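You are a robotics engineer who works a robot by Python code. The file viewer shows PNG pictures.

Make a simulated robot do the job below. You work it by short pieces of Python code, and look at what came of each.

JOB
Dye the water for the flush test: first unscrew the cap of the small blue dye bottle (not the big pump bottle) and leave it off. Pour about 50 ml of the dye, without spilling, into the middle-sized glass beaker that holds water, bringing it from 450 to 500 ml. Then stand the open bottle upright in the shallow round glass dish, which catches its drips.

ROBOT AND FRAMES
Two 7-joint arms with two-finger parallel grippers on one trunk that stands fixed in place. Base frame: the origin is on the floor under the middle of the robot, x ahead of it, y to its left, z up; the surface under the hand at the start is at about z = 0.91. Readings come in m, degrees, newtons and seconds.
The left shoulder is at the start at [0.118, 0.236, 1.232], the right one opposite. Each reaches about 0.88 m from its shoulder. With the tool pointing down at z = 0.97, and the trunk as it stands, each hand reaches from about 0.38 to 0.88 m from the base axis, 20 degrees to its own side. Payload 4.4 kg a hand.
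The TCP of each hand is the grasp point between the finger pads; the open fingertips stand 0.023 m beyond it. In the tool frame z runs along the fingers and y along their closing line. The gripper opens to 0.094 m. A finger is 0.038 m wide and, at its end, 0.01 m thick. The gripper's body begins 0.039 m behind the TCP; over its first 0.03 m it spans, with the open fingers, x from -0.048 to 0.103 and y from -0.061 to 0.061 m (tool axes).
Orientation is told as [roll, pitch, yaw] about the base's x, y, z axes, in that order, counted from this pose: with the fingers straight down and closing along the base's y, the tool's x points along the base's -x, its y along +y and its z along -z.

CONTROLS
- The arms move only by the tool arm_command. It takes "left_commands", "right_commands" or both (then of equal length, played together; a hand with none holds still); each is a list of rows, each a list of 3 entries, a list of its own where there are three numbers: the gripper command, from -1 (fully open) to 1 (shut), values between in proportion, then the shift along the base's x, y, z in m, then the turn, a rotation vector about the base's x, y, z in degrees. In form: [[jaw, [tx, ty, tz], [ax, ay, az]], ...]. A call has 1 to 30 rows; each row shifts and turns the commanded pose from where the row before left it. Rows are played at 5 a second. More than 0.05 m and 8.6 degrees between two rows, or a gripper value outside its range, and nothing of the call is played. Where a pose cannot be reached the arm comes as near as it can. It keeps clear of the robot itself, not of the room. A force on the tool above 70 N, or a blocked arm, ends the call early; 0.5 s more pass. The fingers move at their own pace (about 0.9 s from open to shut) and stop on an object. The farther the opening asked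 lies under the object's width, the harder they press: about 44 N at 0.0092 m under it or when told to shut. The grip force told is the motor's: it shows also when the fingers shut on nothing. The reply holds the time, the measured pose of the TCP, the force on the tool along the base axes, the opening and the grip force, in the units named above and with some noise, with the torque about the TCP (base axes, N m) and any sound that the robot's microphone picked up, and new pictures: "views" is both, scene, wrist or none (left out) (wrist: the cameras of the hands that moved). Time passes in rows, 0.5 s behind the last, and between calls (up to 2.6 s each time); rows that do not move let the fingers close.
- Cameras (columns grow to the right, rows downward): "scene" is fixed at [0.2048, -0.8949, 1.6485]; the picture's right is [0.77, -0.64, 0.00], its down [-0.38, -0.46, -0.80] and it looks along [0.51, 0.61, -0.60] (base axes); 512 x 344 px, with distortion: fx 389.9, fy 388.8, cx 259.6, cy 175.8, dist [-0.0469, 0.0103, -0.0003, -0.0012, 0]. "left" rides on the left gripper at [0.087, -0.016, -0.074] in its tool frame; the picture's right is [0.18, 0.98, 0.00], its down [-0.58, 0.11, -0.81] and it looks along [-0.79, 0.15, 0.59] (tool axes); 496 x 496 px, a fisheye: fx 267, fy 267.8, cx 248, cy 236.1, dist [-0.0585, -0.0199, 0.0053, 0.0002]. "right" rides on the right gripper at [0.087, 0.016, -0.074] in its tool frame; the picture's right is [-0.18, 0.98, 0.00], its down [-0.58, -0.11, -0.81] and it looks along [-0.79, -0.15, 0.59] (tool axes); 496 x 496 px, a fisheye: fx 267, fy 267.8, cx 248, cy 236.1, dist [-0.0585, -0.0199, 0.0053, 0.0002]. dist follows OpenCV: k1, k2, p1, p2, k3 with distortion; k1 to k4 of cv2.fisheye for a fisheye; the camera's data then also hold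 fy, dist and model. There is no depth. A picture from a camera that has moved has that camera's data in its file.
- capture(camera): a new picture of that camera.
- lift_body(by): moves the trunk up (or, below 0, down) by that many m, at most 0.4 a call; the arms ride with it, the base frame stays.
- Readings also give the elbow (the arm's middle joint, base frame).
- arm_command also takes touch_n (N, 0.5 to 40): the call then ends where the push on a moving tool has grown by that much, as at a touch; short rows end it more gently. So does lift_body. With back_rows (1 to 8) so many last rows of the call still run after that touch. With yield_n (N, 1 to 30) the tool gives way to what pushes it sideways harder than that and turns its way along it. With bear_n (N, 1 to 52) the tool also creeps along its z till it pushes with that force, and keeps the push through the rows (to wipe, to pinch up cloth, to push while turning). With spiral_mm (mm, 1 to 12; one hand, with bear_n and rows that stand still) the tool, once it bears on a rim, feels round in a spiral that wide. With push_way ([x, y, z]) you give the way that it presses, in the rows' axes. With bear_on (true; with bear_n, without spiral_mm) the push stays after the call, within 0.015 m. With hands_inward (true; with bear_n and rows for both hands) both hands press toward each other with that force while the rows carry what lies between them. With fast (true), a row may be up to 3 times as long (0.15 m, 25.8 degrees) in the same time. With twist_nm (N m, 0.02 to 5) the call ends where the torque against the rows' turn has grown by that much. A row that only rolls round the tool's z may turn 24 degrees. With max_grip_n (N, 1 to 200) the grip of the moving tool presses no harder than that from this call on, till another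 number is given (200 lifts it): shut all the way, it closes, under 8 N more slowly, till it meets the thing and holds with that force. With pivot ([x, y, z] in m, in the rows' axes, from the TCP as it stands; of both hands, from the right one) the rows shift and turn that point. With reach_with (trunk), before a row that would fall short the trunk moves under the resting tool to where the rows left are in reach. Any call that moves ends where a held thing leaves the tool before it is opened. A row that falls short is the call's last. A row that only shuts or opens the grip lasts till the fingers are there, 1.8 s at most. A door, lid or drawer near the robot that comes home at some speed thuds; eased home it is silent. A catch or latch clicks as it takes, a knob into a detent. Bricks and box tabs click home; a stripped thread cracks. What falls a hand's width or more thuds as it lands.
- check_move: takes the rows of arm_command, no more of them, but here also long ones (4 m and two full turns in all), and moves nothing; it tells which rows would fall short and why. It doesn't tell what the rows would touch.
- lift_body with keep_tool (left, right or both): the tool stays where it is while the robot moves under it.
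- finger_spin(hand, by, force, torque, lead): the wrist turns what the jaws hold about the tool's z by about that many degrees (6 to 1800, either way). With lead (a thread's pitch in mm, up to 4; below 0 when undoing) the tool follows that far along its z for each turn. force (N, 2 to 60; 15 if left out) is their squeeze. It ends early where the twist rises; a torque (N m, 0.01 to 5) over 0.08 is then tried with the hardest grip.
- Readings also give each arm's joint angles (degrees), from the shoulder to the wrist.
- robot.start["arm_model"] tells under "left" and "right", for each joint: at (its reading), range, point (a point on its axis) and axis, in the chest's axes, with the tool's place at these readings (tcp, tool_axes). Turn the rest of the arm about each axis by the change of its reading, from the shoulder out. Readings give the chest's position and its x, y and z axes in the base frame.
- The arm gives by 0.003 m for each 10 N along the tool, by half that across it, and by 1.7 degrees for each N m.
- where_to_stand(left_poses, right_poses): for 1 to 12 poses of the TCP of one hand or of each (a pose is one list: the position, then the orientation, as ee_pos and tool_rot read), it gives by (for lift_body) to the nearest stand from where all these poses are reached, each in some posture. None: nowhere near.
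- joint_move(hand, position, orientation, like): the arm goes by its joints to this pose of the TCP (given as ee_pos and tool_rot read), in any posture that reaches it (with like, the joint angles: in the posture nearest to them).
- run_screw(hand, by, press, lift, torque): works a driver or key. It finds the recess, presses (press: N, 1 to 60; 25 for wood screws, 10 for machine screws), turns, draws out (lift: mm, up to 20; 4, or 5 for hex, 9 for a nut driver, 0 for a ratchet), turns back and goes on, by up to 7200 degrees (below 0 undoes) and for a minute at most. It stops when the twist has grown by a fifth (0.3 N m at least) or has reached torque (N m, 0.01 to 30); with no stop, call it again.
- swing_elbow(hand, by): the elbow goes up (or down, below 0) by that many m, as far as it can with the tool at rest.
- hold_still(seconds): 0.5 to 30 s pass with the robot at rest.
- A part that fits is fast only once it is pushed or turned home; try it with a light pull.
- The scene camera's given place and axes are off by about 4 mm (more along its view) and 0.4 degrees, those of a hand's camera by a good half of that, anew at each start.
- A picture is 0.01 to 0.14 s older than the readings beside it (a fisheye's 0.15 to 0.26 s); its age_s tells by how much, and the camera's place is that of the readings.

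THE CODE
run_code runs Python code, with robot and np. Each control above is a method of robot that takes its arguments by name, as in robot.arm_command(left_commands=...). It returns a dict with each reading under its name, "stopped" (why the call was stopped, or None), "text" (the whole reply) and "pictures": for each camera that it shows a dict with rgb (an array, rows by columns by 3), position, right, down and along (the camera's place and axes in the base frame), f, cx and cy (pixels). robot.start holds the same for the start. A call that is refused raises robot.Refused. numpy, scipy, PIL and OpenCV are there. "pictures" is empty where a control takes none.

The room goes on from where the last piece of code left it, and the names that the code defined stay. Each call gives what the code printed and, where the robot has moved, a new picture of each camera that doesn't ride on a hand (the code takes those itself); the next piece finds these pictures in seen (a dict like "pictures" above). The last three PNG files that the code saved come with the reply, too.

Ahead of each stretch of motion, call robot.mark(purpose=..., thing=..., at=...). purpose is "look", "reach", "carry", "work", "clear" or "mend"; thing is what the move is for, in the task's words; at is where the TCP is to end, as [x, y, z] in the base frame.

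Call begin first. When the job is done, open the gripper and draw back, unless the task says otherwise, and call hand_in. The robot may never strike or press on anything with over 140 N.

Request:
begin()

```text
The code runs in /workdir/runs/start0.
t: 0.0
left_ee_pos: [0.6369, 0.0409, 1.2975]
left_tool_rot: [0.0, 0.0, 0.1]
left_force: [-0.6, -0.1, 0.6]
left_ft_torque: [0.01, 0.0, 0.0]
left_grip_width: 0.0941
left_grasp_force: 0.1
left_joint angles: [109.8, 41.4, -61.4, 77.9, -77.5, 109.0, -115.9]
left_elbow: [0.467, 0.3197, 1.3416]
right_ee_pos: [0.3802, -0.4741, 1.294]
right_tool_rot: [0.0, 0.0, 0.1]
right_force: [-1.3, -0.1, 0.2]
right_ft_torque: [0.02, -0.01, 0.0]
right_grip_width: 0.0938
right_grasp_force: 0.0
right_joint angles: [-22.8, 99.6, 65.4, 113.7, -64.8, 115.2, -148.7]
right_elbow: [0.1029, -0.6116, 1.2962]
trunk travel left (down, up): [-0.22, 0.168]
chest position: [0.0734, 0.0001, 1.2118]
chest axes: [[0.9862, 0.0004, -0.1658], [-0.0004, 1.0, 0.0], [0.1658, 0.0001, 0.9862]]
at 0 s; pictures: scene
```

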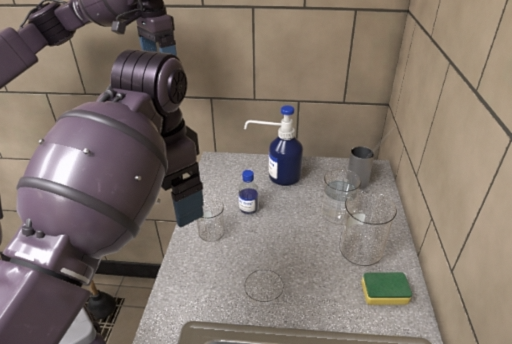

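```python
from PIL import Image
import cv2
print(robot.start.keys())
print(robot.start['text'])
print(robot.start['arm_model'])
P={}
for c in ['scene','left','right']:
    r=robot.capture(camera=c)
    p=r['pictures'][c]; P[c]=p
    print(c,{k:v for k,v in p.items() if k!='rgb'})
    im=Image.fromarray(p['rgb']); im.resize((im.width*3,im.height*3) if c=='scene' else (im.width*2,im.height*2),Image.LANCZOS).save(f'{c}0.png')
```

```text
dict_keys(['stopped', 'text', 't', 'left_ee_pos', 'left_tool_rot', 'left_force', 'left_ft_torque', 'left_grip_width', 'left_grasp_force', 'left_joint angles', 'left_elbow', 'right_ee_pos', 'right_tool_rot', 'right_force', 'right_ft_torque', 'right_grip_width', 'right_grasp_force', 'right_joint angles', 'right_elbow', 'trunk travel left (down, up)', 'chest position', 'chest axes', 'pictures', 'arm_model'])
t: 0.0
left_ee_pos: [0.6369, 0.0409, 1.2975]
left_tool_rot: [0.0, 0.0, 0.1]
left_force: [-0.6, -0.1, 0.6]
left_ft_torque: [0.01, 0.0, 0.0]
left_grip_width: 0.0941
left_grasp_force: 0.1
left_joint angles: [109.8, 41.4, -61.4, 77.9, -77.5, 109.0, -115.9]
left_elbow: [0.467, 0.3197, 1.3416]
right_ee_pos: [0.3802, -0.4741, 1.294]
right_tool_rot: [0.0, 0.0, 0.1]
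right_force: [-1.3, -0.1, 0.2]
right_ft_torque: [0.02, -0.01, 0.0]
right_grip_width: 0.0938
right_grasp_force: 0.0
right_joint angles: [-22.8, 99.6, 65.4, 113.7, -64.8, 115.2, -148.7]
right_elbow: [0.1029, -0.6116, 1.2962]
trunk travel left (down, up): [-0.22, 0.168]
chest position: [0.0734, 0.0001, 1.2118]
chest axes: [[0.9862, 0.0004, -0.1658], [-0.0004, 1.0, 0.0], [0.1658, 0.0001, 0.9862]]
{'left': {'at': [109.77, 41.41, -61.45, 77.85, -77.54, 109.02, -115.92], 'range': [[-66.0, 170.0], [-23.0, 147.0], [-147.0, 147.0], [2.0, 144.0], [-164.0, 164.0], [-115.0, 115.0], [-172.0, 172.0]], 'point': [[0.02, 0.1708, 0.0], [0.0406, 0.2361, 0.0279], [0.137, 0.2699, 0.0747], [0.3675, 0.3191, 0.1935], [0.4321, 0.2407, 0.2474], [0.5153, 0.0409, 0.3391], [0.5244, 0.0409, 0.2848]], 'axis': [[0.0, -0.9553, -0.2955], [-0.3382, -0.2781, 0.899], [-0.8582, -0.3007, -0.4159], [0.4816, -0.1917, -0.8552], [-0.354, 0.8501, -0.39], [0.8867, 0.4376, 0.149], [-0.1657, 0.0001, 0.9862]], 'slides': [False, False, False, False, False, False, False], 'tcp': [0.5421, 0.0409, 0.1793], 'tool_axes': [[-0.9862, -0.0007, -0.1657], [-0.0006, 1.0, -0.0002], [0.1657, -0.0001, -0.9862]]}, 'right': {'at': [-22.81, 99.57, 65.41, 113.72, -64.77, 115.16, -148.68], 'range': [[-66.0, 170.0], [-23.0, 147.0], [-147.0, 147.0], [2.0, 144.0], [-164.0, 164.0], [-115.0, 115.0], [-172.0, 172.0]], 'point': [[0.02, -0.1708, 0.0], [0.0115, -0.2443, 0.0016], [0.0058, -0.3547, 0.0214], [0.0155, -0.6097, 0.089], [0.0998, -0.5851, 0.1632], [0.2624, -0.4744, 0.2919], [0.2715, -0.4744, 0.2376]], 'axis': [[0.0, -0.9553, 0.2955], [-0.9218, 0.1146, 0.3704], [-0.0514, -0.983, 0.1761], [-0.6784, 0.1638, 0.7162], [0.6917, 0.4711, 0.5474], [-0.5132, 0.8539, -0.0863], [0.1657, -0.0001, -0.9862]], 'slides': [False, False, False, False, False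, False, False], 'tcp': [0.2893, -0.4744, 0.1321], 'tool_axes': [[-0.9862, -0.0007, -0.1657], [-0.0007, 1.0, -0.0002], [0.1657, -0.0001, -0.9862]]}}
scene {'position': array([ 0.2048, -0.8949,  1.6485]), 'right': array([ 0.7696, -0.6386,  0.    ]), 'down': array([-0.3841, -0.4629, -0.7988]), 'along': array([ 0.5101,  0.6148, -0.6015]), 'f': 389.9, 'cx': 259.6, 'cy': 175.8, 'fy': 388.8, 'dist': array([-0.0469,  0.0103, -0.0003, -0.0012,  0.    ]), 'model': 'radial', 'age_s': 0.038}
left {'position': array([0.5514, 0.0267, 1.3728]), 'right': array([-1.859e-01,  9.825e-01,  9.000e-04]), 'down': array([0.5804, 0.1092, 0.807 ]), 'along': array([ 0.7928,  0.1506, -0.5906]), 'f': 267.0, 'cx': 248.0, 'cy': 236.1, 'fy': 267.8, 'dist': array([-0.0585, -0.0199,  0.0053,  0.0002]), 'model': 'fisheye', 'age_s': 0.236}
right {'position': array([ 0.2915, -0.4574,  1.3679]), 'right': array([1.837e-01, 9.830e-01, 2.000e-04]), 'down': array([ 0.581 , -0.1088,  0.8067]), 'along': array([ 0.7929, -0.1481, -0.591 ]), 'f': 267.0, 'cx': 248.0, 'cy': 236.1, 'fy': 267.8, 'dist': array([-0.0585, -0.0199,  0.0053,  0.0002]), 'model': 'fisheye', 'age_s': 0.167}
at 0 s; pictures: scene0.png, left0.png, right0.png
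```

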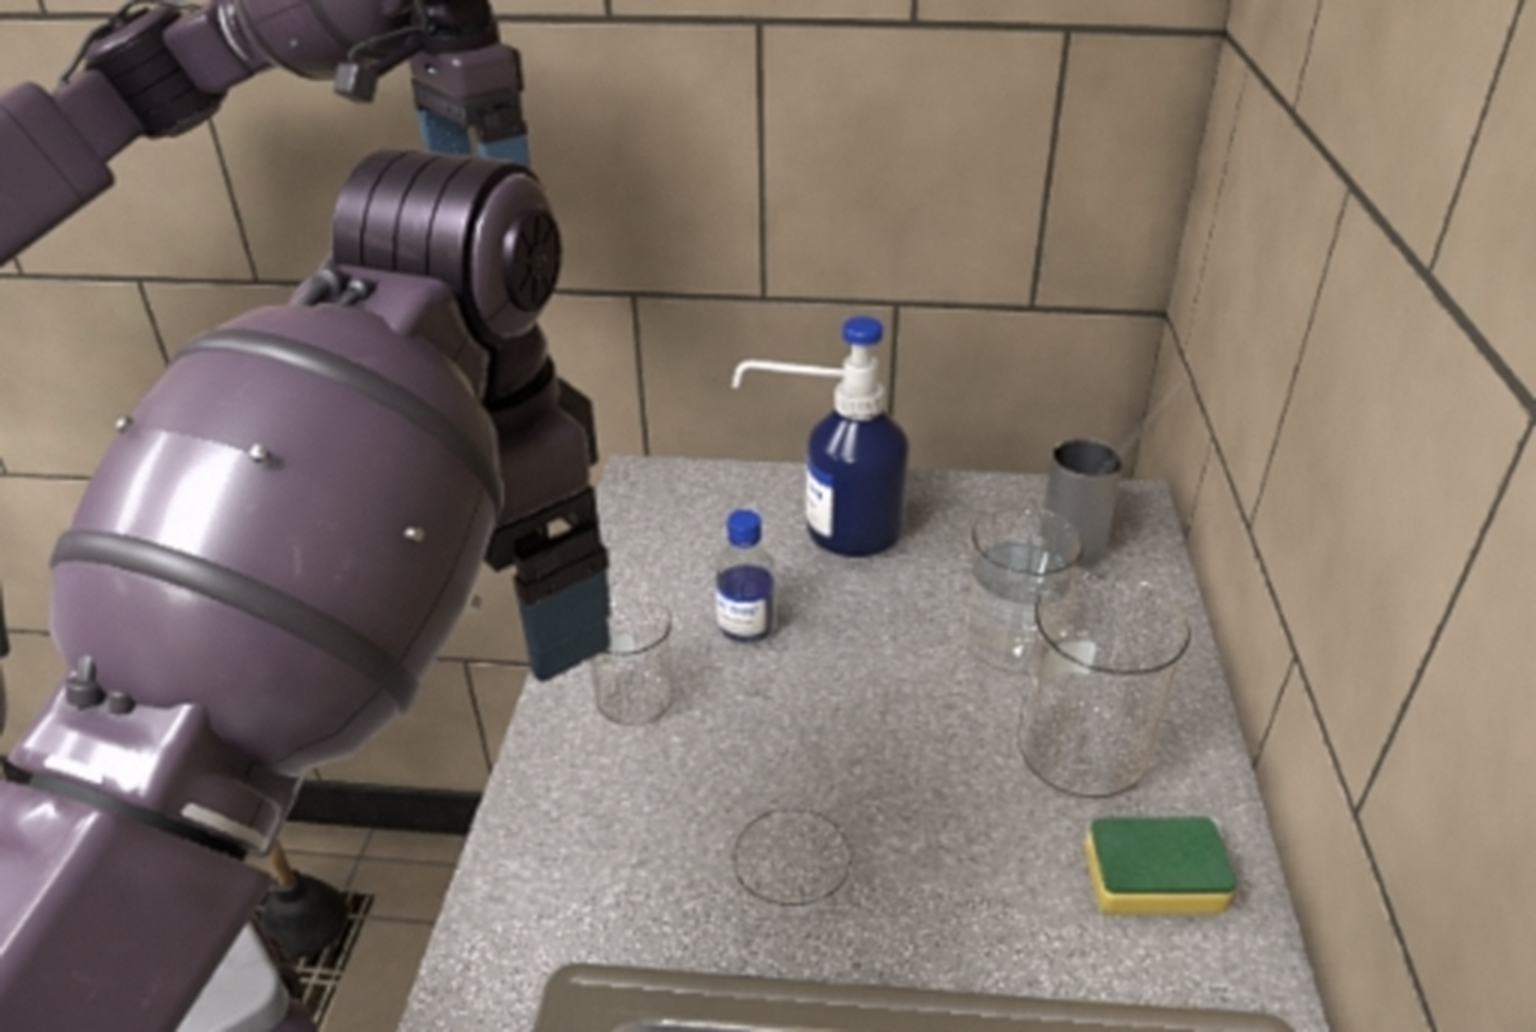

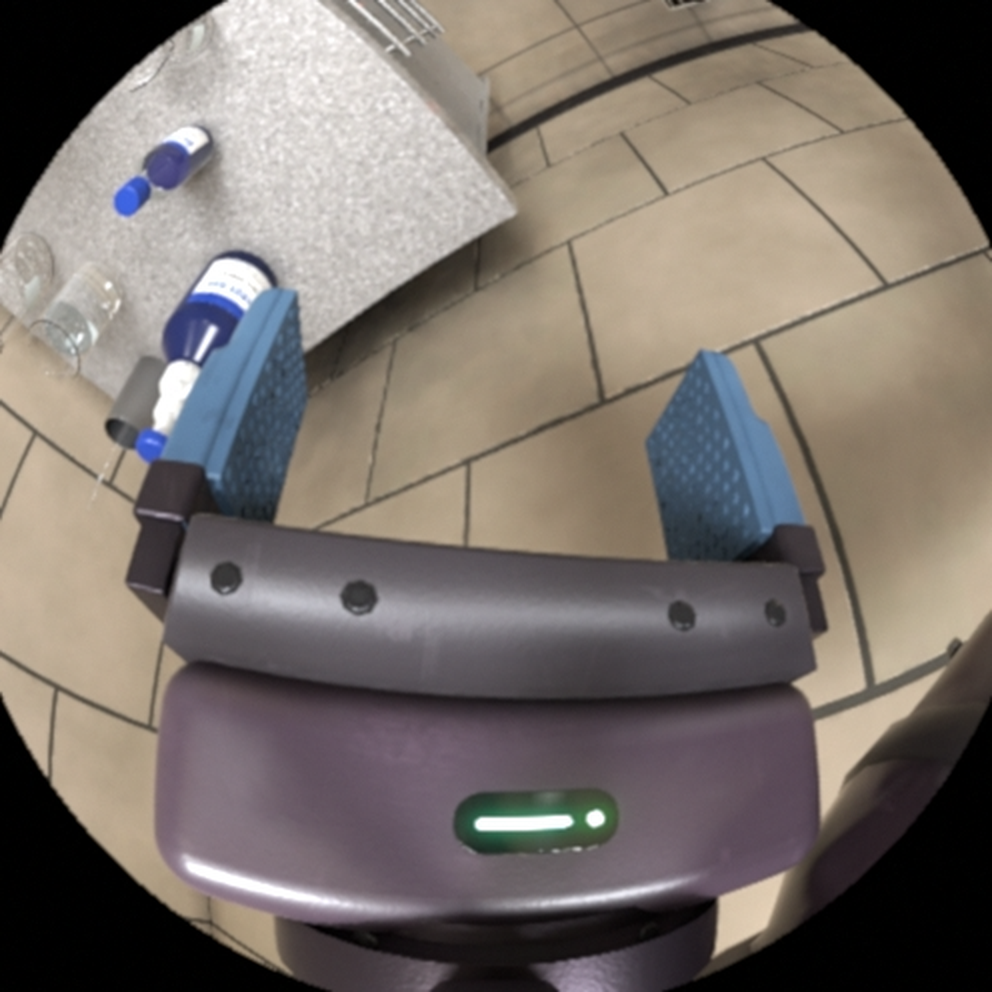

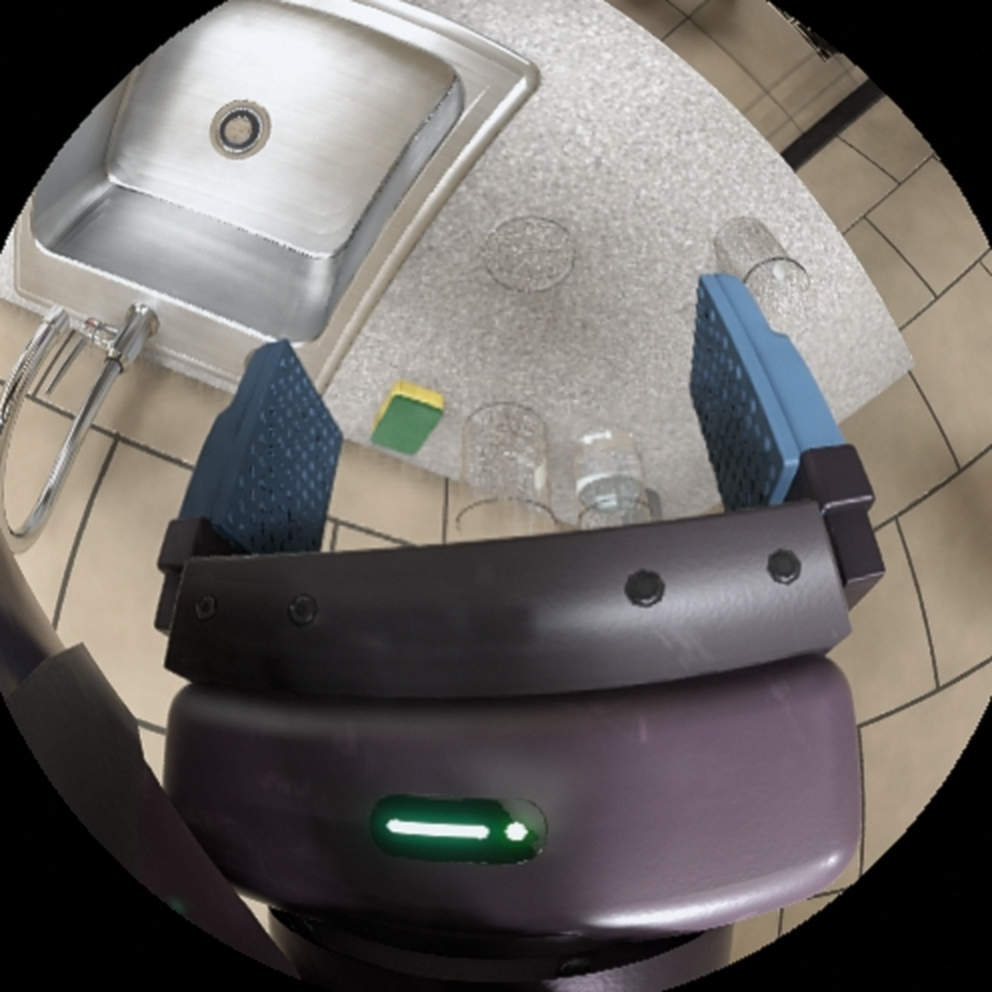

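```python
from scipy.spatial.transform import Rotation as Rot
from PIL import ImageDraw
def ray(p,u,v):
    K=np.array([[p['f'],0,p['cx']],[0,p['fy'],p['cy']],[0,0,1.]])
    pt=np.array([[[u,v]]],float)
    if p['model']=='fisheye':
        x=(u-p['cx'])/p['f']; y=(v-p['cy'])/p['fy']; td=np.hypot(x,y); k=p['dist']
        th=td
        for i in range(50):
            t2=th*th
            fv=th*(1+k[0]*t2+k[1]*t2**2+k[2]*t2**3+k[3]*t2**4)-td
            df=1+3*k[0]*t2+5*k[1]*t2**2+7*k[2]*t2**3+9*k[3]*t2**4
            th-=fv/df
        d=np.array([np.sin(th)*x/max(td,1e-9),np.sin(th)*y/max(td,1e-9),np.cos(th)])
    else:
        q=cv2.undistortPoints(pt,K,np.array(p['dist']))[0,0]; d=np.array([q[0],q[1],1.])
    w=d[0]*p['right']+d[1]*p['down']+d[2]*p['along']
    return np.array(p['position']),w/np.linalg.norm(w)
def proj(p,X):
    X=np.atleast_2d(X)-p['position']
    c=np.stack([X@p['right'],X@p['down'],X@p['along']],1)
    k=p['dist']
    if p['model']=='fisheye':
        r=np.hypot(c[:,0],c[:,1]); th=np.arctan2(r,c[:,2]); t2=th*th
        td=th*(1+k[0]*t2+k[1]*t2**2+k[2]*t2**3+k[3]*t2**4)
        return np.stack([p['cx']+p['f']*td*c[:,0]/r,p['cy']+p['fy']*td*c[:,1]/r],1)
    x=c[:,0]/c[:,2]; y=c[:,1]/c[:,2]; r2=x*x+y*y
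    s=1+k[0]*r2+k[1]*r2**2+k[4]*r2**3
    xd=x*s+2*k[2]*x*y+k[3]*(r2+2*x*x); yd=y*s+k[2]*(r2+2*y*y)+2*k[3]*x*y
    return np.stack([p['cx']+p['f']*xd,p['cy']+p['fy']*yd],1)
def onz(p,u,v,z):
    o,d=ray(p,u,v); return o+d*(z-o[2])/d[2]
def tri(*obs):
    A=np.zeros((3,3));b=np.zeros(3); rs=[ray(*o) for o in obs]
    for o,d in rs:
        M=np.eye(3)-np.outer(d,d);A+=M;b+=M@o
    X=np.linalg.solve(A,b)
    return X,[float(np.linalg.norm(np.cross(X-o,d))) for o,d in rs]
def avg(c,n=6):
    ims=[]
    for i in range(n):
        r=robot.capture(camera=c); p=r['pictures'][c]; ims.append(p['rgb'].astype(float))
    p=dict(p); p['rgb']=np.clip(np.mean(ims,0),0,255).astype(np.uint8); return p
def crop(p,box,s,name,pts=None,grid=10,rot=False):
    x0,y0,x1,y1=box
    im=Image.fromarray(p['rgb']).crop(box).resize(((x1-x0)*s,(y1-y0)*s),Image.BICUBIC)
    d=ImageDraw.Draw(im)
    if grid:
        for x in range(-(-x0//grid)*grid,x1,grid):
            X=(x-x0+.5)*s; d.line([X,0,X,8],fill='red'); d.text((X+2,8),str(x),fill='red')
        for y in range(-(-y0//grid)*grid,y1,grid):
            Y=(y-y0+.5)*s; d.line([0,Y,8,Y],fill='red'); d.text((10,Y-5),str(y),fill='red')
    if pts is not None:
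        for u,v in proj(p,pts):
            X=(u-x0+.5)*s;Y=(v-y0+.5)*s; d.ellipse([X-1,Y-1,X+1,Y+1],fill='red')
    if rot: im=im.rotate(180)
    im.save(name)
def circ(c,r,n=36):
    a=np.linspace(0,2*np.pi,n,endpoint=False); return np.array(c)+np.stack([r*np.cos(a),r*np.sin(a),0*a],1)
S0=avg('scene',8);L0=avg('left');R0=avg('right')
print(robot.capture(camera='scene')['text'])
crop(S0,(190,150,300,255),10,'a.png')
crop(S0,(305,135,415,275),8,'b.png')
crop(L0,(0,0,150,250),5,'c.png')
```

```text
taken
at 0 s; pictures: a.png, b.png, c.png
```

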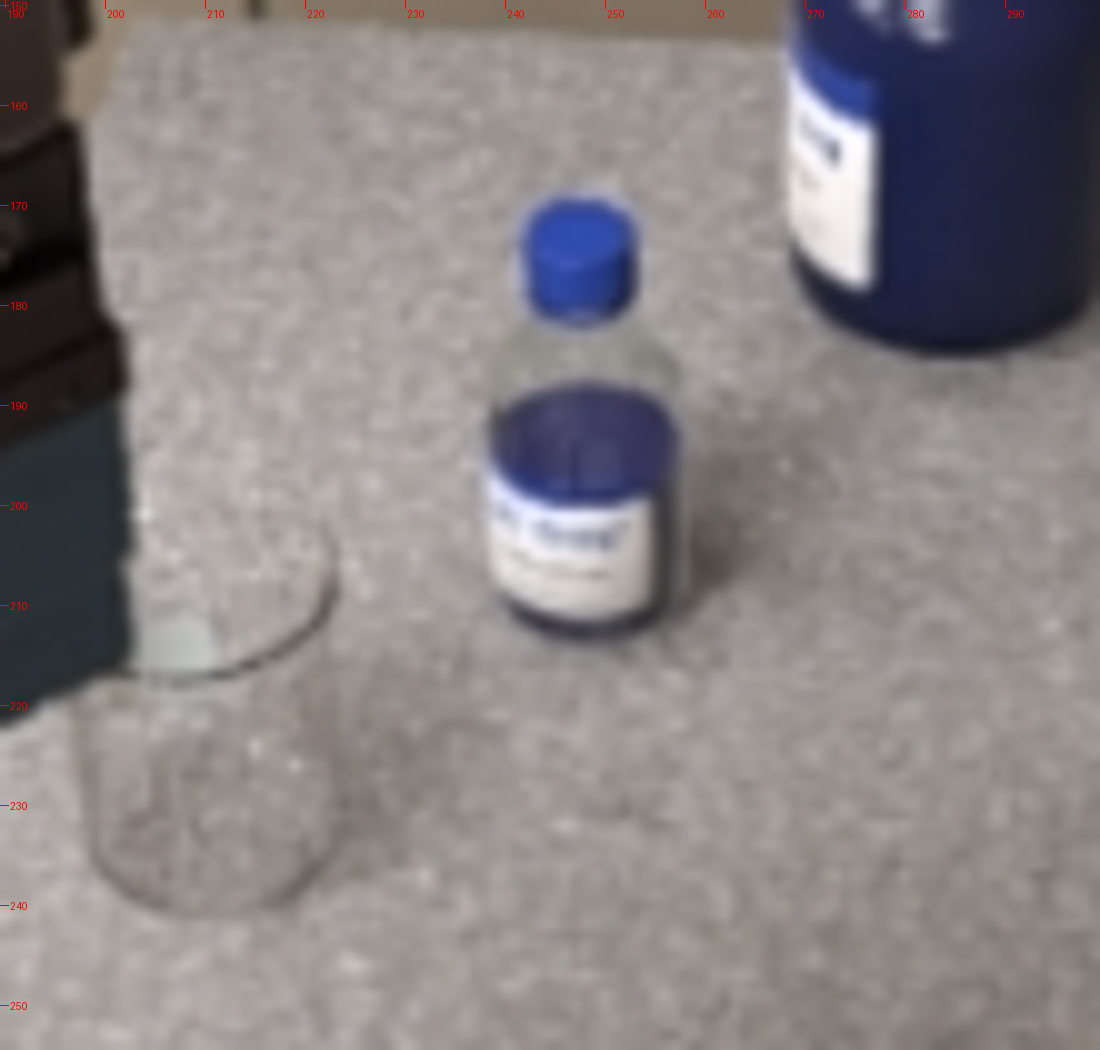

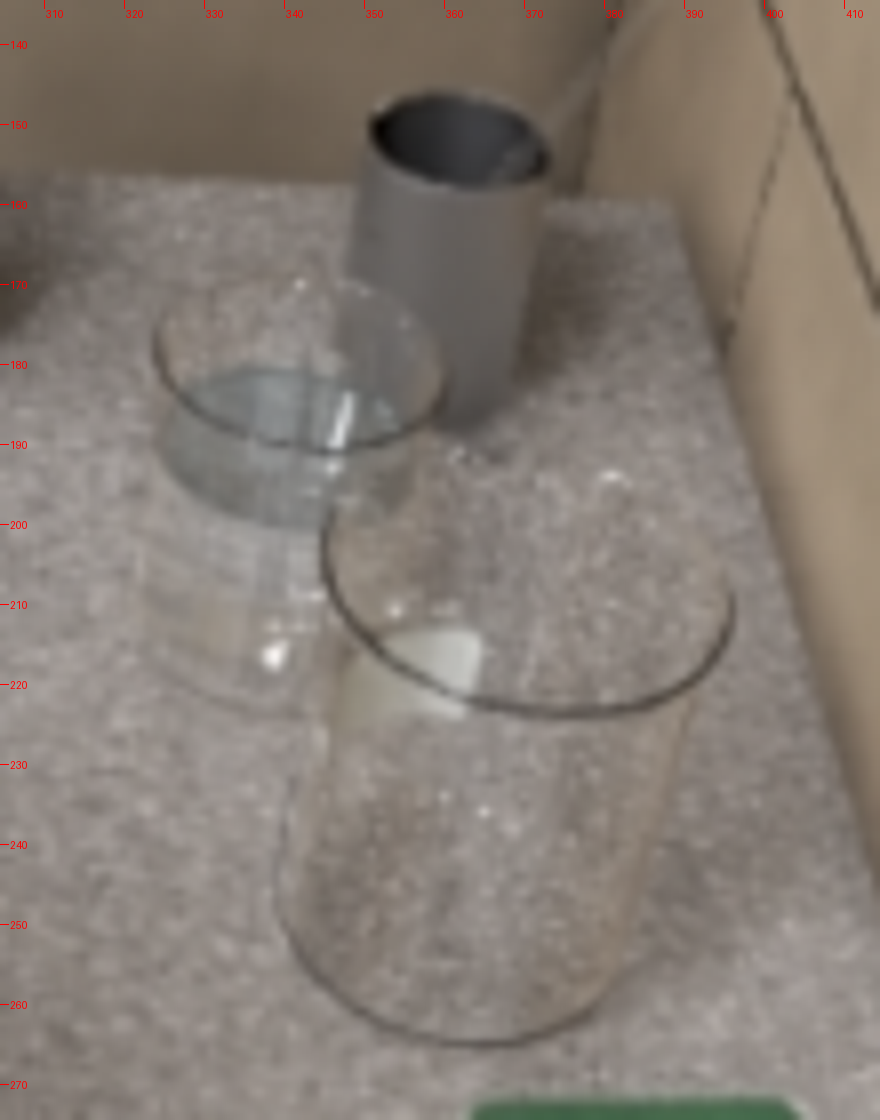

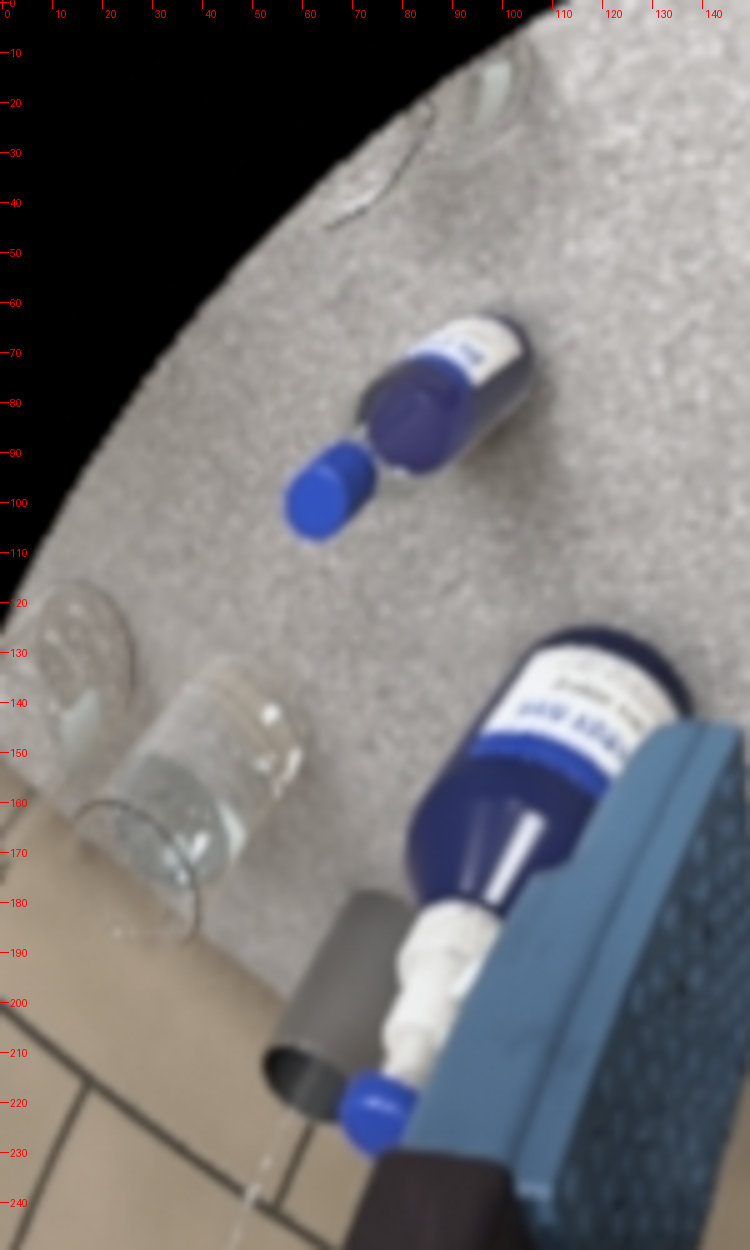

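```python
print('cap top',tri((S0,247.3,172.8),(L0,62.3,100)))
print('pump top',tri((S0,287.2,108.3),(L0,75,222)))
print('corner',tri((S0,202.5,151.5),(L0,258,106),(R0,457,183)))
print('dish',tri((S0,264,285),(R0,264.5,126.5)))
print('water rim',tri((S0,341.7,180),(L0,26,174)))
print('water surf',tri((S0,340,190.3),(L0,33,164),(R0,305,249)))
print('liquid',tri((S0,248,193.5),(L0,83,83.5)))
for n,uv in dict(bottle=(248,206.5),small=(210,231),water=(337,213),big=(363,249),dish=(264,286),pump=(284.5,175),cup=(358,182),sponge=(388,292),c1=(202.5,151.5),c2=(389,160),e1=(133,343),e2=(442,343),sink=(183,322)).items():
    print(n,onz(S0,*uv,0.91).round(3))
crop(R0,(220,90,420,275),5,'a.png')
crop(S0,(230,255,300,315),12,'b.png')
```

```text
cap top (array([ 0.70315288, -0.24131614,  1.03839592]), [0.0020263930579286155, 0.002026393057928596])
pump top (array([ 0.8772824 , -0.19904463,  1.14818211]), [0.006215989371255411, 0.006215989371255187])
corner (array([0.76378739, 0.08732958, 0.91090786]), [0.0036279895863448853, 0.0010967811868304142, 0.004200214197983182])
dish (array([ 0.56268946, -0.47357094,  0.91377815]), [0.006320661224552947, 0.006320661224552944])
water rim (array([ 0.87666754, -0.41590936,  1.03116543]), [0.002998011150930333, 0.0029980111509304605])
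water surf (array([ 0.87682671, -0.41598128,  0.99547139]), [0.0037135680114909913, 0.001868989627082769, 0.0019096583595387244])
liquid (array([ 0.70489401, -0.24076467,  0.96718045]), [0.0013440381894432394, 0.0013440381894431067])
bottle [ 0.712 -0.231  0.91 ]
small [ 0.574 -0.244  0.91 ]
water [ 0.887 -0.412  0.91 ]
big [ 0.835 -0.545  0.91 ]
dish [ 0.57  -0.471  0.91 ]
pump [ 0.894 -0.187  0.91 ]
cup [ 1.045 -0.359  0.91 ]
sponge [ 0.775 -0.665  0.91 ]
c1 [0.769 0.092 0.91 ]
c2 [ 1.221 -0.349  0.91 ]
e1 [ 0.275 -0.41   0.91 ]
e2 [ 0.755 -0.812  0.91 ]
sink [ 0.378 -0.433  0.91 ]
at 0 s; pictures: a.png, b.png
```

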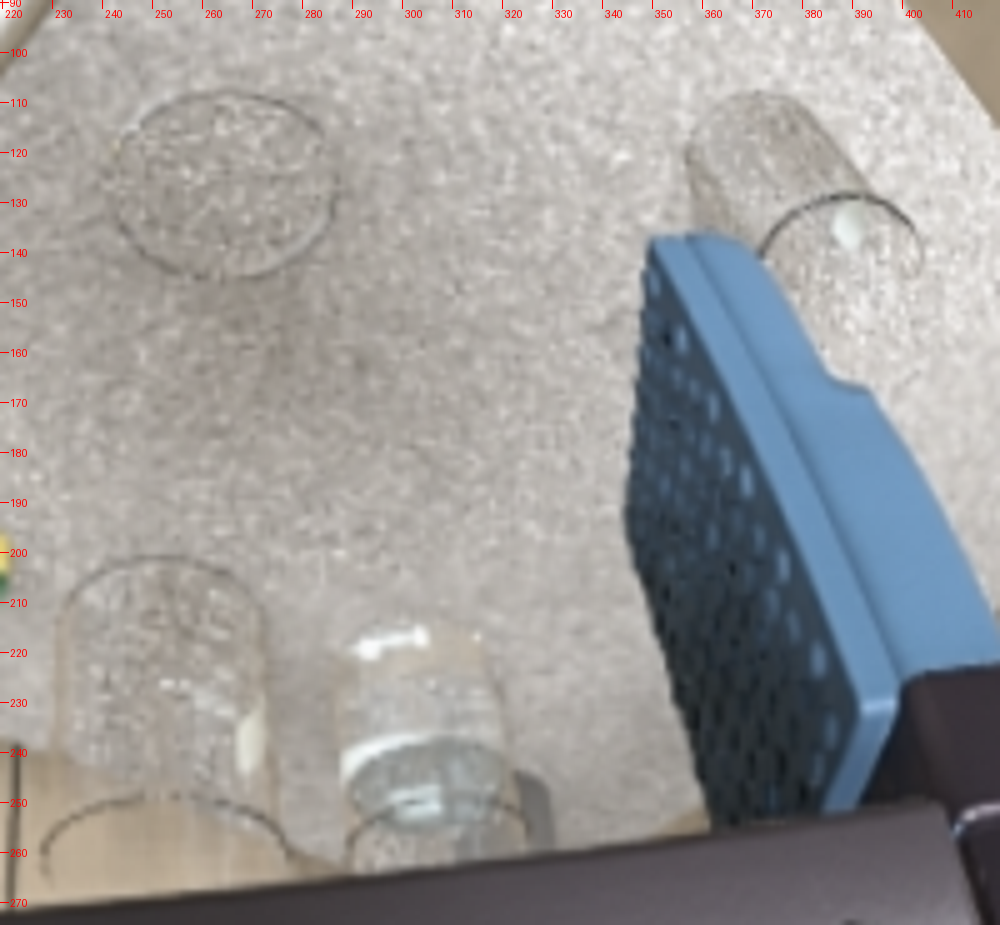

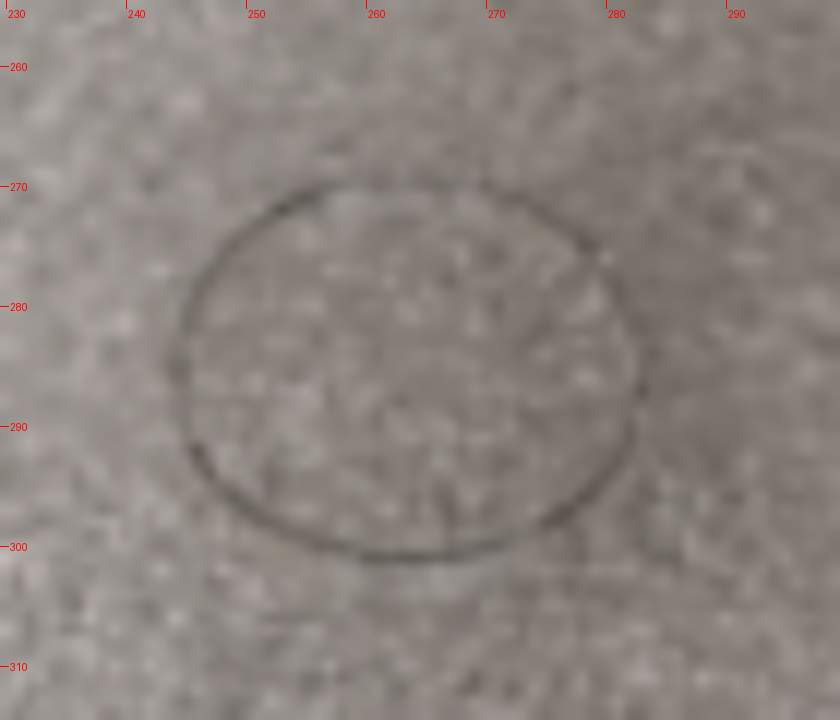

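```python
from scipy.optimize import least_squares
def fitcirc(obs,x0,fixz=None):
    def res(x):
        z=x[3] if fixz is None else fixz
        return [np.linalg.norm(onz(p,u,v,z)[:2]-x[:2])-x[2] for p,pts in obs for u,v in pts]
    s=least_squares(res,x0); return s.x.round(4),np.std(s.fun).round(4)
def cp(box,s,pts): return [(box[0]+x/s-.5,box[1]+y/s-.5) for x,y in pts]
bs=(190,150);br=(220,90);bb=(305,135);bl=(0,0)
print('small rim',fitcirc([(S0,cp(bs,10,[(135,677),(185,682),(250,668),(305,635),(335,585),(325,535)])),(R0,cp(br,5,[(762,258),(785,220),(820,200),(860,195),(900,213),(920,250)])),(L0,cp(bl,5,[(330,228),(375,200),(410,155),(430,115)]))],[.57,-.25,.035,1.0]))
print('small base',fitcirc([(S0,cp(bs,10,[(90,850),(130,895),(210,918),(285,895),(330,840)])),(R0,cp(br,5,[(688,155),(710,115),(760,92),(795,108)]))],[.57,-.25,.035],0.912))
print('water rim',fitcirc([(S0,cp(bb,8,[(157,345),(175,395),(230,432),(320,450),(400,435),(440,395),(420,325),(360,285)])),(R0,cp(br,5,[(350,850),(375,815),(440,795),(500,805),(528,835)])),(L0,cp(bl,5,[(80,815),(110,800),(150,815),(185,860),(198,910),(188,940)]))],[.87,-.41,.045,1.03]))
print('water surf',fitcirc([(S0,cp(bb,8,[(160,435),(190,385),(260,367),(340,380),(405,420),(415,470),(310,528),(230,510),(180,475)])),(R0,cp(br,5,[(352,785),(375,755),(435,738),(490,752),(508,780)])),(L0,cp(bl,5,[(150,755),(120,790),(125,840),(190,888),(225,860),(205,790)]))],[.87,-.41,.045,1.0]))
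print('big rim',fitcirc([(S0,cp(bb,8,[(325,540),(345,610),(420,680),(560,714),(680,690),(733,620)])),(R0,cp(br,5,[(42,860),(80,815),(165,795),(250,815),(290,855)]))],[.83,-.55,.055,1.06]))
print('big base',fitcirc([(S0,cp(bb,8,[(280,900),(320,980),(400,1033),(490,1045),(590,1010)])),(R0,cp(br,5,[(65,610),(100,572),(160,555),(225,572),(260,610)]))],[.83,-.55,.055],0.912))
dS=cp((230,255),12,[(178,370),(215,265),(300,200),(510,193),(595,250),(645,380),(550,522),(410,558),(260,515),(200,455)])
dR=cp(br,5,[(108,180),(135,125),(225,91),(300,115),(338,180),(310,240),(220,278),(135,245)])
print('dish',fitcirc([(S0,dS),(R0,dR)],[.56,-.47,.045,.92]))
for z in (.91,.92): print(fitcirc([(S0,dS)],[.56,-.47,.045],z),fitcirc([(R0,dR)],[.56,-.47,.045],z))
print('spout', onz(S0,246,124,1.11))
Rd=np.diag([-1.,1,-1])
def Rm(rpy): return Rot.from_euler('xyz',rpy,degrees=True).as_matrix()@Rd
def rpy(R): return Rot.from_matrix(R@Rd).as_euler('xyz',degrees=True)
def side(psi,alpha): return Rm([0,90-alpha,psi+180])
def rv(v): return Rot.from_rotvec(np.array(v,float),degrees=True).as_matrix()
Rg=side(63,10)
Rp=rv([87,0,0])@side(0,10)
print(rpy(Rg),rpy(Rp))
for yaw in (0,-45,-90,45):
    print(yaw,robot.where_to_stand(left_poses=[[.704,-.24,1.04,0,0,yaw],[.704,-.24,1.10,0,0,yaw]])['text'])
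print(robot.where_to_stand(right_poses=[[.704,-.24,.965,*rpy(Rg)],[.65,-.35,.975,*rpy(Rg)],[.865,-.33,1.07,*rpy(Rp)],[.563,-.473,.97,*rpy(side(0,10))]])['text'])
```

```text
small rim (array([ 0.5647, -0.2529,  0.0411,  1.0052]), np.float64(0.0025))
small base (array([ 0.5677, -0.2519,  0.0329]), np.float64(0.0038))
water rim (array([ 0.8776, -0.4151,  0.0485,  1.031 ]), np.float64(0.0055))
water surf (array([ 0.8803, -0.415 ,  0.0441,  0.9932]), np.float64(0.0056))
big rim (array([ 0.8276, -0.5429,  0.057 ,  1.0497]), np.float64(0.0045))
big base (array([ 0.8192, -0.5433,  0.0516]), np.float64(0.0058))
dish (array([ 0.5614, -0.4742,  0.0442,  0.9194]), np.float64(0.005))
(array([ 0.572 , -0.4675,  0.0449]), np.float64(0.0003)) (array([ 0.5585, -0.4754,  0.0445]), np.float64(0.0005))
(array([ 0.567 , -0.4733,  0.0443]), np.float64(0.0003)) (array([ 0.5527, -0.475 ,  0.0435]), np.float64(0.0005))
spout [ 0.78622692 -0.13470501  1.11      ]
[-2.54444375e-14  8.00000000e+01 -1.17000000e+02] [-89.47859327   2.95438251 100.0134459 ]
0 by: None
-45 by: None
-90 by: None
45 by: None
by: -0.1
at 0 s; pictures: scene
```

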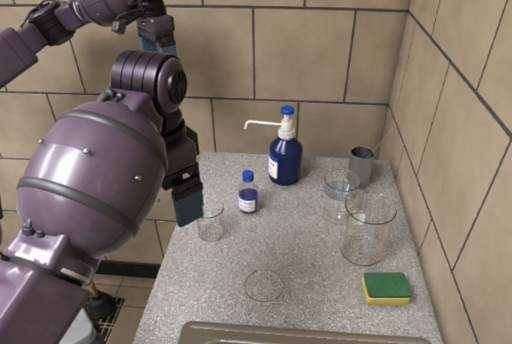

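```python
AM=robot.start['arm_model']
def chest(r): return np.array(r['chest position']),np.array(r['chest axes']).T
def fk(hand,q,ch):
    m=AM[hand]; R=np.eye(3); t=np.zeros(3); pts=[]
    for i in range(7):
        p=np.array(m['point'][i]); a=np.array(m['axis'][i]); a=a/np.linalg.norm(a)
        pts.append(R@p+t)
        Ri=rv(a*(q[i]-m['at'][i])); t=t+R@(p-Ri@p); R=R@Ri
    c,C=ch
    return c+C@(R@np.array(m['tcp'])+t), C@R@np.array(m['tool_axes']).T, np.array([c+C@p for p in pts])
ch0=chest(robot.start)
for h in ('left','right'):
    o=fk(h,AM[h]['at'],ch0); print(o[0].round(4),o[1].round(3),o[2].round(3),sep='\n')
def ik(hand,pos,R,q0,ch,w=1e-4):
    rg=np.array(AM[hand]['range'],float); q0=np.clip(np.array(q0,float),rg[:,0]+.1,rg[:,1]-.1)
    def res(q):
        p,Rr,_=fk(hand,q,ch)
        return np.r_[(p-pos)*10,Rot.from_matrix(Rr@R.T).as_rotvec(),(q-q0)*w]
    s=least_squares(res,q0,bounds=(rg[:,0],rg[:,1]))
    return s.x,np.linalg.norm(s.fun[:3])/10,np.degrees(np.linalg.norm(s.fun[3:6]))
for pos in ([.66,-.12],[.64,-.10],[.62,-.12],[.66,-.08],[.68,-.05],[.6,-.15],[.55,-.15],[.65,-.16]):
    print(pos,robot.where_to_stand(left_poses=[[*pos,1.04,0,0,-30],[*pos,1.09,0,0,-30]])['text'],robot.where_to_stand(left_poses=[[*pos,0.935,0,0,-30]])['text'],
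      robot.where_to_stand(right_poses=[[*pos,.965,*rpy(side(20,10))]])['text'],robot.where_to_stand(right_poses=[[*pos,1.07,*rpy(side(50,10))]])['text'])
for ps in [[.704,-.24,.965,*rpy(Rg)],[.65,-.35,.975,*rpy(Rg)],[.865,-.33,1.07,*rpy(Rp)],[.563,-.473,.97,*rpy(side(0,10))]]:
    print(np.round(ps,2),robot.where_to_stand(right_poses=[ps])['text'])
```

```text
[0.6377 0.0412 1.2987]
[[-1.    -0.001 -0.   ]
 [-0.001  1.    -0.   ]
 [ 0.    -0.    -1.   ]]
[[0.093 0.171 1.208]
 [0.118 0.236 1.233]
 [0.221 0.27  1.263]
 [0.468 0.319 1.342]
 [0.54  0.241 1.384]
 [0.638 0.041 1.461]
 [0.638 0.041 1.406]]
[ 0.3808 -0.4742  1.2941]
[[-1.    -0.001 -0.   ]
 [-0.001  1.    -0.   ]
 [ 0.    -0.    -1.   ]]
[[ 0.093 -0.171  1.208]
 [ 0.085 -0.244  1.211]
 [ 0.083 -0.355  1.232]
 [ 0.104 -0.61   1.297]
 [ 0.199 -0.585  1.356]
 [ 0.381 -0.474  1.456]
 [ 0.381 -0.474  1.401]]
[0.66, -0.12] by: -0.2 by: -0.1 by: 0.0 by: 0.0
[0.64, -0.1] by: -0.1 by: -0.1 by: 0.0 by: 0.0
[0.62, -0.12] by: -0.1 by: -0.1 by: 0.0 by: 0.0
[0.66, -0.08] by: -0.1 by: -0.1 by: 0.0 by: 0.0
[0.68, -0.05] by: -0.1 by: -0.1 by: 0.0 by: 0.0
[0.6, -0.15] by: -0.1 by: -0.1 by: 0.0 by: 0.0
[0.55, -0.15] by: 0.0 by: -0.1 by: 0.0 by: 0.0
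[0.65, -0.16] by: -0.2 by: -0.2 by: 0.0 by: 0.0
[   0.7    -0.24    0.96   -0.     80.   -117.  ] by: -0.1
[   0.65   -0.35    0.98   -0.     80.   -117.  ] by: -0.1
[  0.86  -0.33   1.07 -89.48   2.95 100.01] by: -0.1
[  0.56  -0.47   0.97   0.    80.   180.  ] by: 0.0
at 0 s; pictures: scene
```

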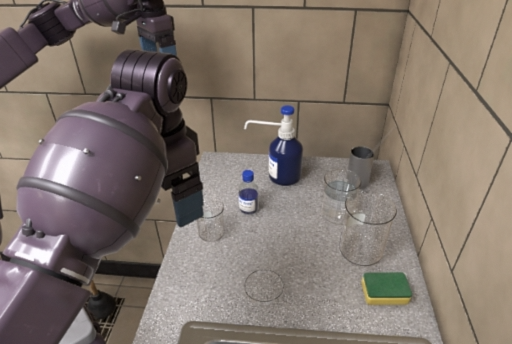

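```python
ch1=(ch0[0]+np.array([0,0,-.12]),ch0[1])
rng=np.random.default_rng(0)
def explore(hand,pos,R,ch,n=25):
    rg=np.array(AM[hand]['range'],float); out=[]
    for i in range(n):
        q,ep,er=ik(hand,np.array(pos),R,rng.uniform(rg[:,0],rg[:,1]),ch,1e-5)
        if ep<.002 and er<.5: out.append((fk(hand,q,ch)[2][3],q))
    out.sort(key=lambda o:o[0][2])
    for e,q in out: print('  ',e.round(3),q.round(0))
print('grasp');explore('right',[.704,-.24,.965],Rg,ch1)
print('pour');explore('right',[.865,-.33,1.07],Rp,ch1)
def longrow(p0,R0,p1,R1,j=-1): return [j,list(map(float,np.array(p1)-p0)),list(map(float,Rot.from_matrix(R1@R0.T).as_rotvec(degrees=True)))]
pr=np.array(robot.start['right_ee_pos']);Rr=Rm(robot.start['right_tool_rot'])
pre=np.array([.704,-.24,.965])-Rg[:,2]*.11+[0,0,.02]
print(pre,longrow(pr,Rr,pre,Rg))
print(robot.check_move(right_commands=[longrow(pr,Rr,pre,Rg),longrow(pre,Rg,[.704,-.24,.965],Rg)])['text'])
```

```text
grasp
   [ 0.346 -0.312  0.809] [  44.   15.   23.   91. -104.   86.  -51.]
   [ 0.329 -0.388  0.824] [ 40.  27.   9.  91. -92.  71. -49.]
   [ 0.327 -0.396  0.827] [ 40.  29.   8.  91. -90.  70. -49.]
   [ 0.376 -0.216  0.828] [  53.    0.   43.   92. -122.  103.  -58.]
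   [ 0.376 -0.215  0.828] [  53.   -0.   43.   92.   58. -103.  122.]
   [ 0.322 -0.424  0.841] [ 40.  34.   2.  91. -85.  64. -49.]
   [ 0.388 -0.184  0.845] [  58.   -4.   51.   92.   51. -108.  118.]
   [ 0.318 -0.457  0.864] [ 40.  41.  -5.  91. 103. -57. 130.]
   [ 0.404 -0.148  0.876] [  65.   -9.   63.   92. -139.  115.  -69.]
   [ 0.319 -0.532  0.976] [ 49.  62. -35.  91. -43.  35. -67.]
   [ 0.32  -0.534  0.98 ] [ 49.  63. -36.  91. -41.  35. -68.]
   [ 0.321 -0.536  0.988] [ 50.  64. -38.  92. -38.  34. -70.]
   [ 0.323 -0.541  1.008] [ 54.  67. -44.  92. -30.  32. -76.]
   [ 0.324 -0.542  1.014] [ 55.  67. -46.  92. -28.  31. -78.]
   [ 0.324 -0.542  1.016] [ 55.  68. -47.  92. -27.  31. -79.]
   [ 0.326 -0.544  1.027] [ 57.  69. -50.  92. -22.  30. -82.]
   [ 0.329 -0.545  1.04 ] [ 60.  70. -55.  92. 164. -29.  93.]
   [ 0.362 -0.518  1.165] [  95.   74. -108.   92. -138.  -35.   49.]
   [ 0.473 -0.126  1.165] [ 116.    3.  142.   92.  139.  115. -131.]
   [ 0.473 -0.126  1.166] [ 116.    3.  142.   92.  -41. -115.   49.]
pour
   [ 0.434 -0.228  0.899] [  65.    6.   40.   77. -153.   50.   45.]
   [ 0.435 -0.22   0.902] [  66.    5.   42.   77.   26.  -51. -137.]
   [ 0.4   -0.401  0.912] [ 56.  35.  -2.  77.  34. -32. -91.]
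   [ 0.4   -0.402  0.913] [  56.   35.   -3.   77. -146.   32.   90.]
   [ 0.456 -0.137  0.975] [  83.   -6.   74.   78. -164.   59.   19.]
   [ 0.389 -0.471  0.983] [  61.   52.  -28.   77. -156.   23.  125.]
   [ 0.388 -0.486  1.015] [  65.   57.  -39.   77. -164.   20.  142.]
   [ 0.387 -0.49   1.029] [ 67.  59. -43.  77.  12. -20. -30.]
   [ 0.388 -0.499  1.083] [ 76.  64. -63.  78.  -6. -19.   1.]
   [ 0.39  -0.497  1.114] [ 83.  66. -75.  78. -15. -20.  17.]
   [ 0.393 -0.493  1.137] [ 89.  67. -84.  78. -21. -22.  29.]
   [ 0.408 -0.447  1.226] [ 112.   63. -125.   77.  -35.  -31.   67.]
   [ 0.422 -0.395  1.268] [ 122.   54. -147.   77.  -35.  -38.   86.]
[ 0.65481973 -0.33652171  1.0041013 ] [-1, [0.27461972996688677, 0.137578285369432, -0.2898987004566378], [79.4081650955397, 48.756756505936515, -94.73623601603369]]
right hand would fall short: row 1, 2 (row 1: joint 1, 2 at its end (1 is at the shoulder); short by 0.048 m and 14.0 degrees; another posture of the arm reaches the last pose; with reach_with the robot looks for a place from which the rows are in reach)
at 0 s; pictures: scene
```

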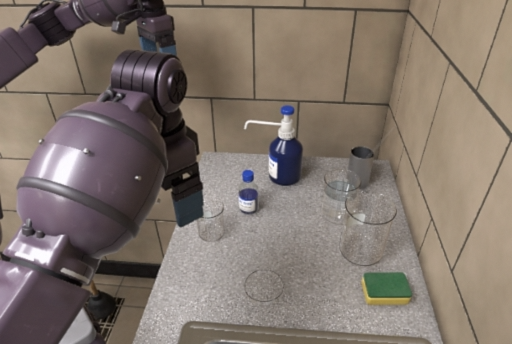

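```python
for U in ([.60,-.14],[.62,-.15],[.60,-.18],[.63,-.12]):
    print(U,robot.where_to_stand(left_poses=[[*U,1.155,0,0,-60],[*U,1.20,0,0,-60],[.66,-.11,.935,0,0,-60]],
      right_poses=[[.704,-.24,.965,*rpy(Rg)],[*U,1.08,*rpy(side(55,10))],[.865,-.33,1.07,*rpy(Rp)],[.563,-.473,.97,*rpy(side(0,10))]])['text'])
```

```text
[0.6, -0.14] by: -0.1
[0.62, -0.15] by: -0.1
[0.6, -0.18] by: -0.1
[0.63, -0.12] by: -0.1
at 0 s; pictures: scene
```

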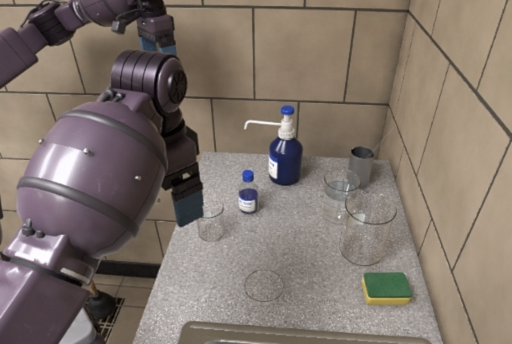

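```python
robot.mark(purpose='reach',thing='small blue dye bottle',at=[.704,-.24,.965])
r=robot.lift_body(by=-0.11)
print(r['text'])
ch1=chest(r)
L1=avg('left');R1=avg('right')
crop(L1,(0,0,496,496),2,'a.png',grid=50);crop(R1,(0,0,496,496),2,'b.png',grid=50)
```

```text
t: 2.0
left_ee_pos: [0.6342, 0.0407, 1.1905]
left_tool_rot: [0.0, -0.1, 0.1]
left_force: [-0.2, 0.1, 0.6]
left_ft_torque: [-0.03, -0.01, -0.01]
left_grip_width: 0.0941
left_grasp_force: 0.0
left_joint angles: [124.5, 48.8, -52.0, 96.1, -74.8, 115.2, -99.1]
left_elbow: [0.5541, 0.3406, 1.1972]
right_ee_pos: [0.3772, -0.473, 1.1857]
right_tool_rot: [0.0, -0.5, 0.2]
right_force: [-0.8, -0.3, -0.3]
right_ft_torque: [0.04, -0.04, 0.01]
right_grip_width: 0.0938
right_grasp_force: 0.0
right_joint angles: [-46.7, 84.6, 111.3, 123.6, -58.8, 115.1, -149.9]
right_elbow: [0.1025, -0.6032, 1.1847]
trunk travel left (down, up): [-0.11, 0.278]
chest position: [0.1567, -0.0002, 1.1021]
chest axes: [[0.8716, -0.0001, -0.4901], [0.0001, 1.0, -0.0001], [0.4901, 0.0, 0.8716]]
at 2 s; pictures: scene, a.png, b.png
```

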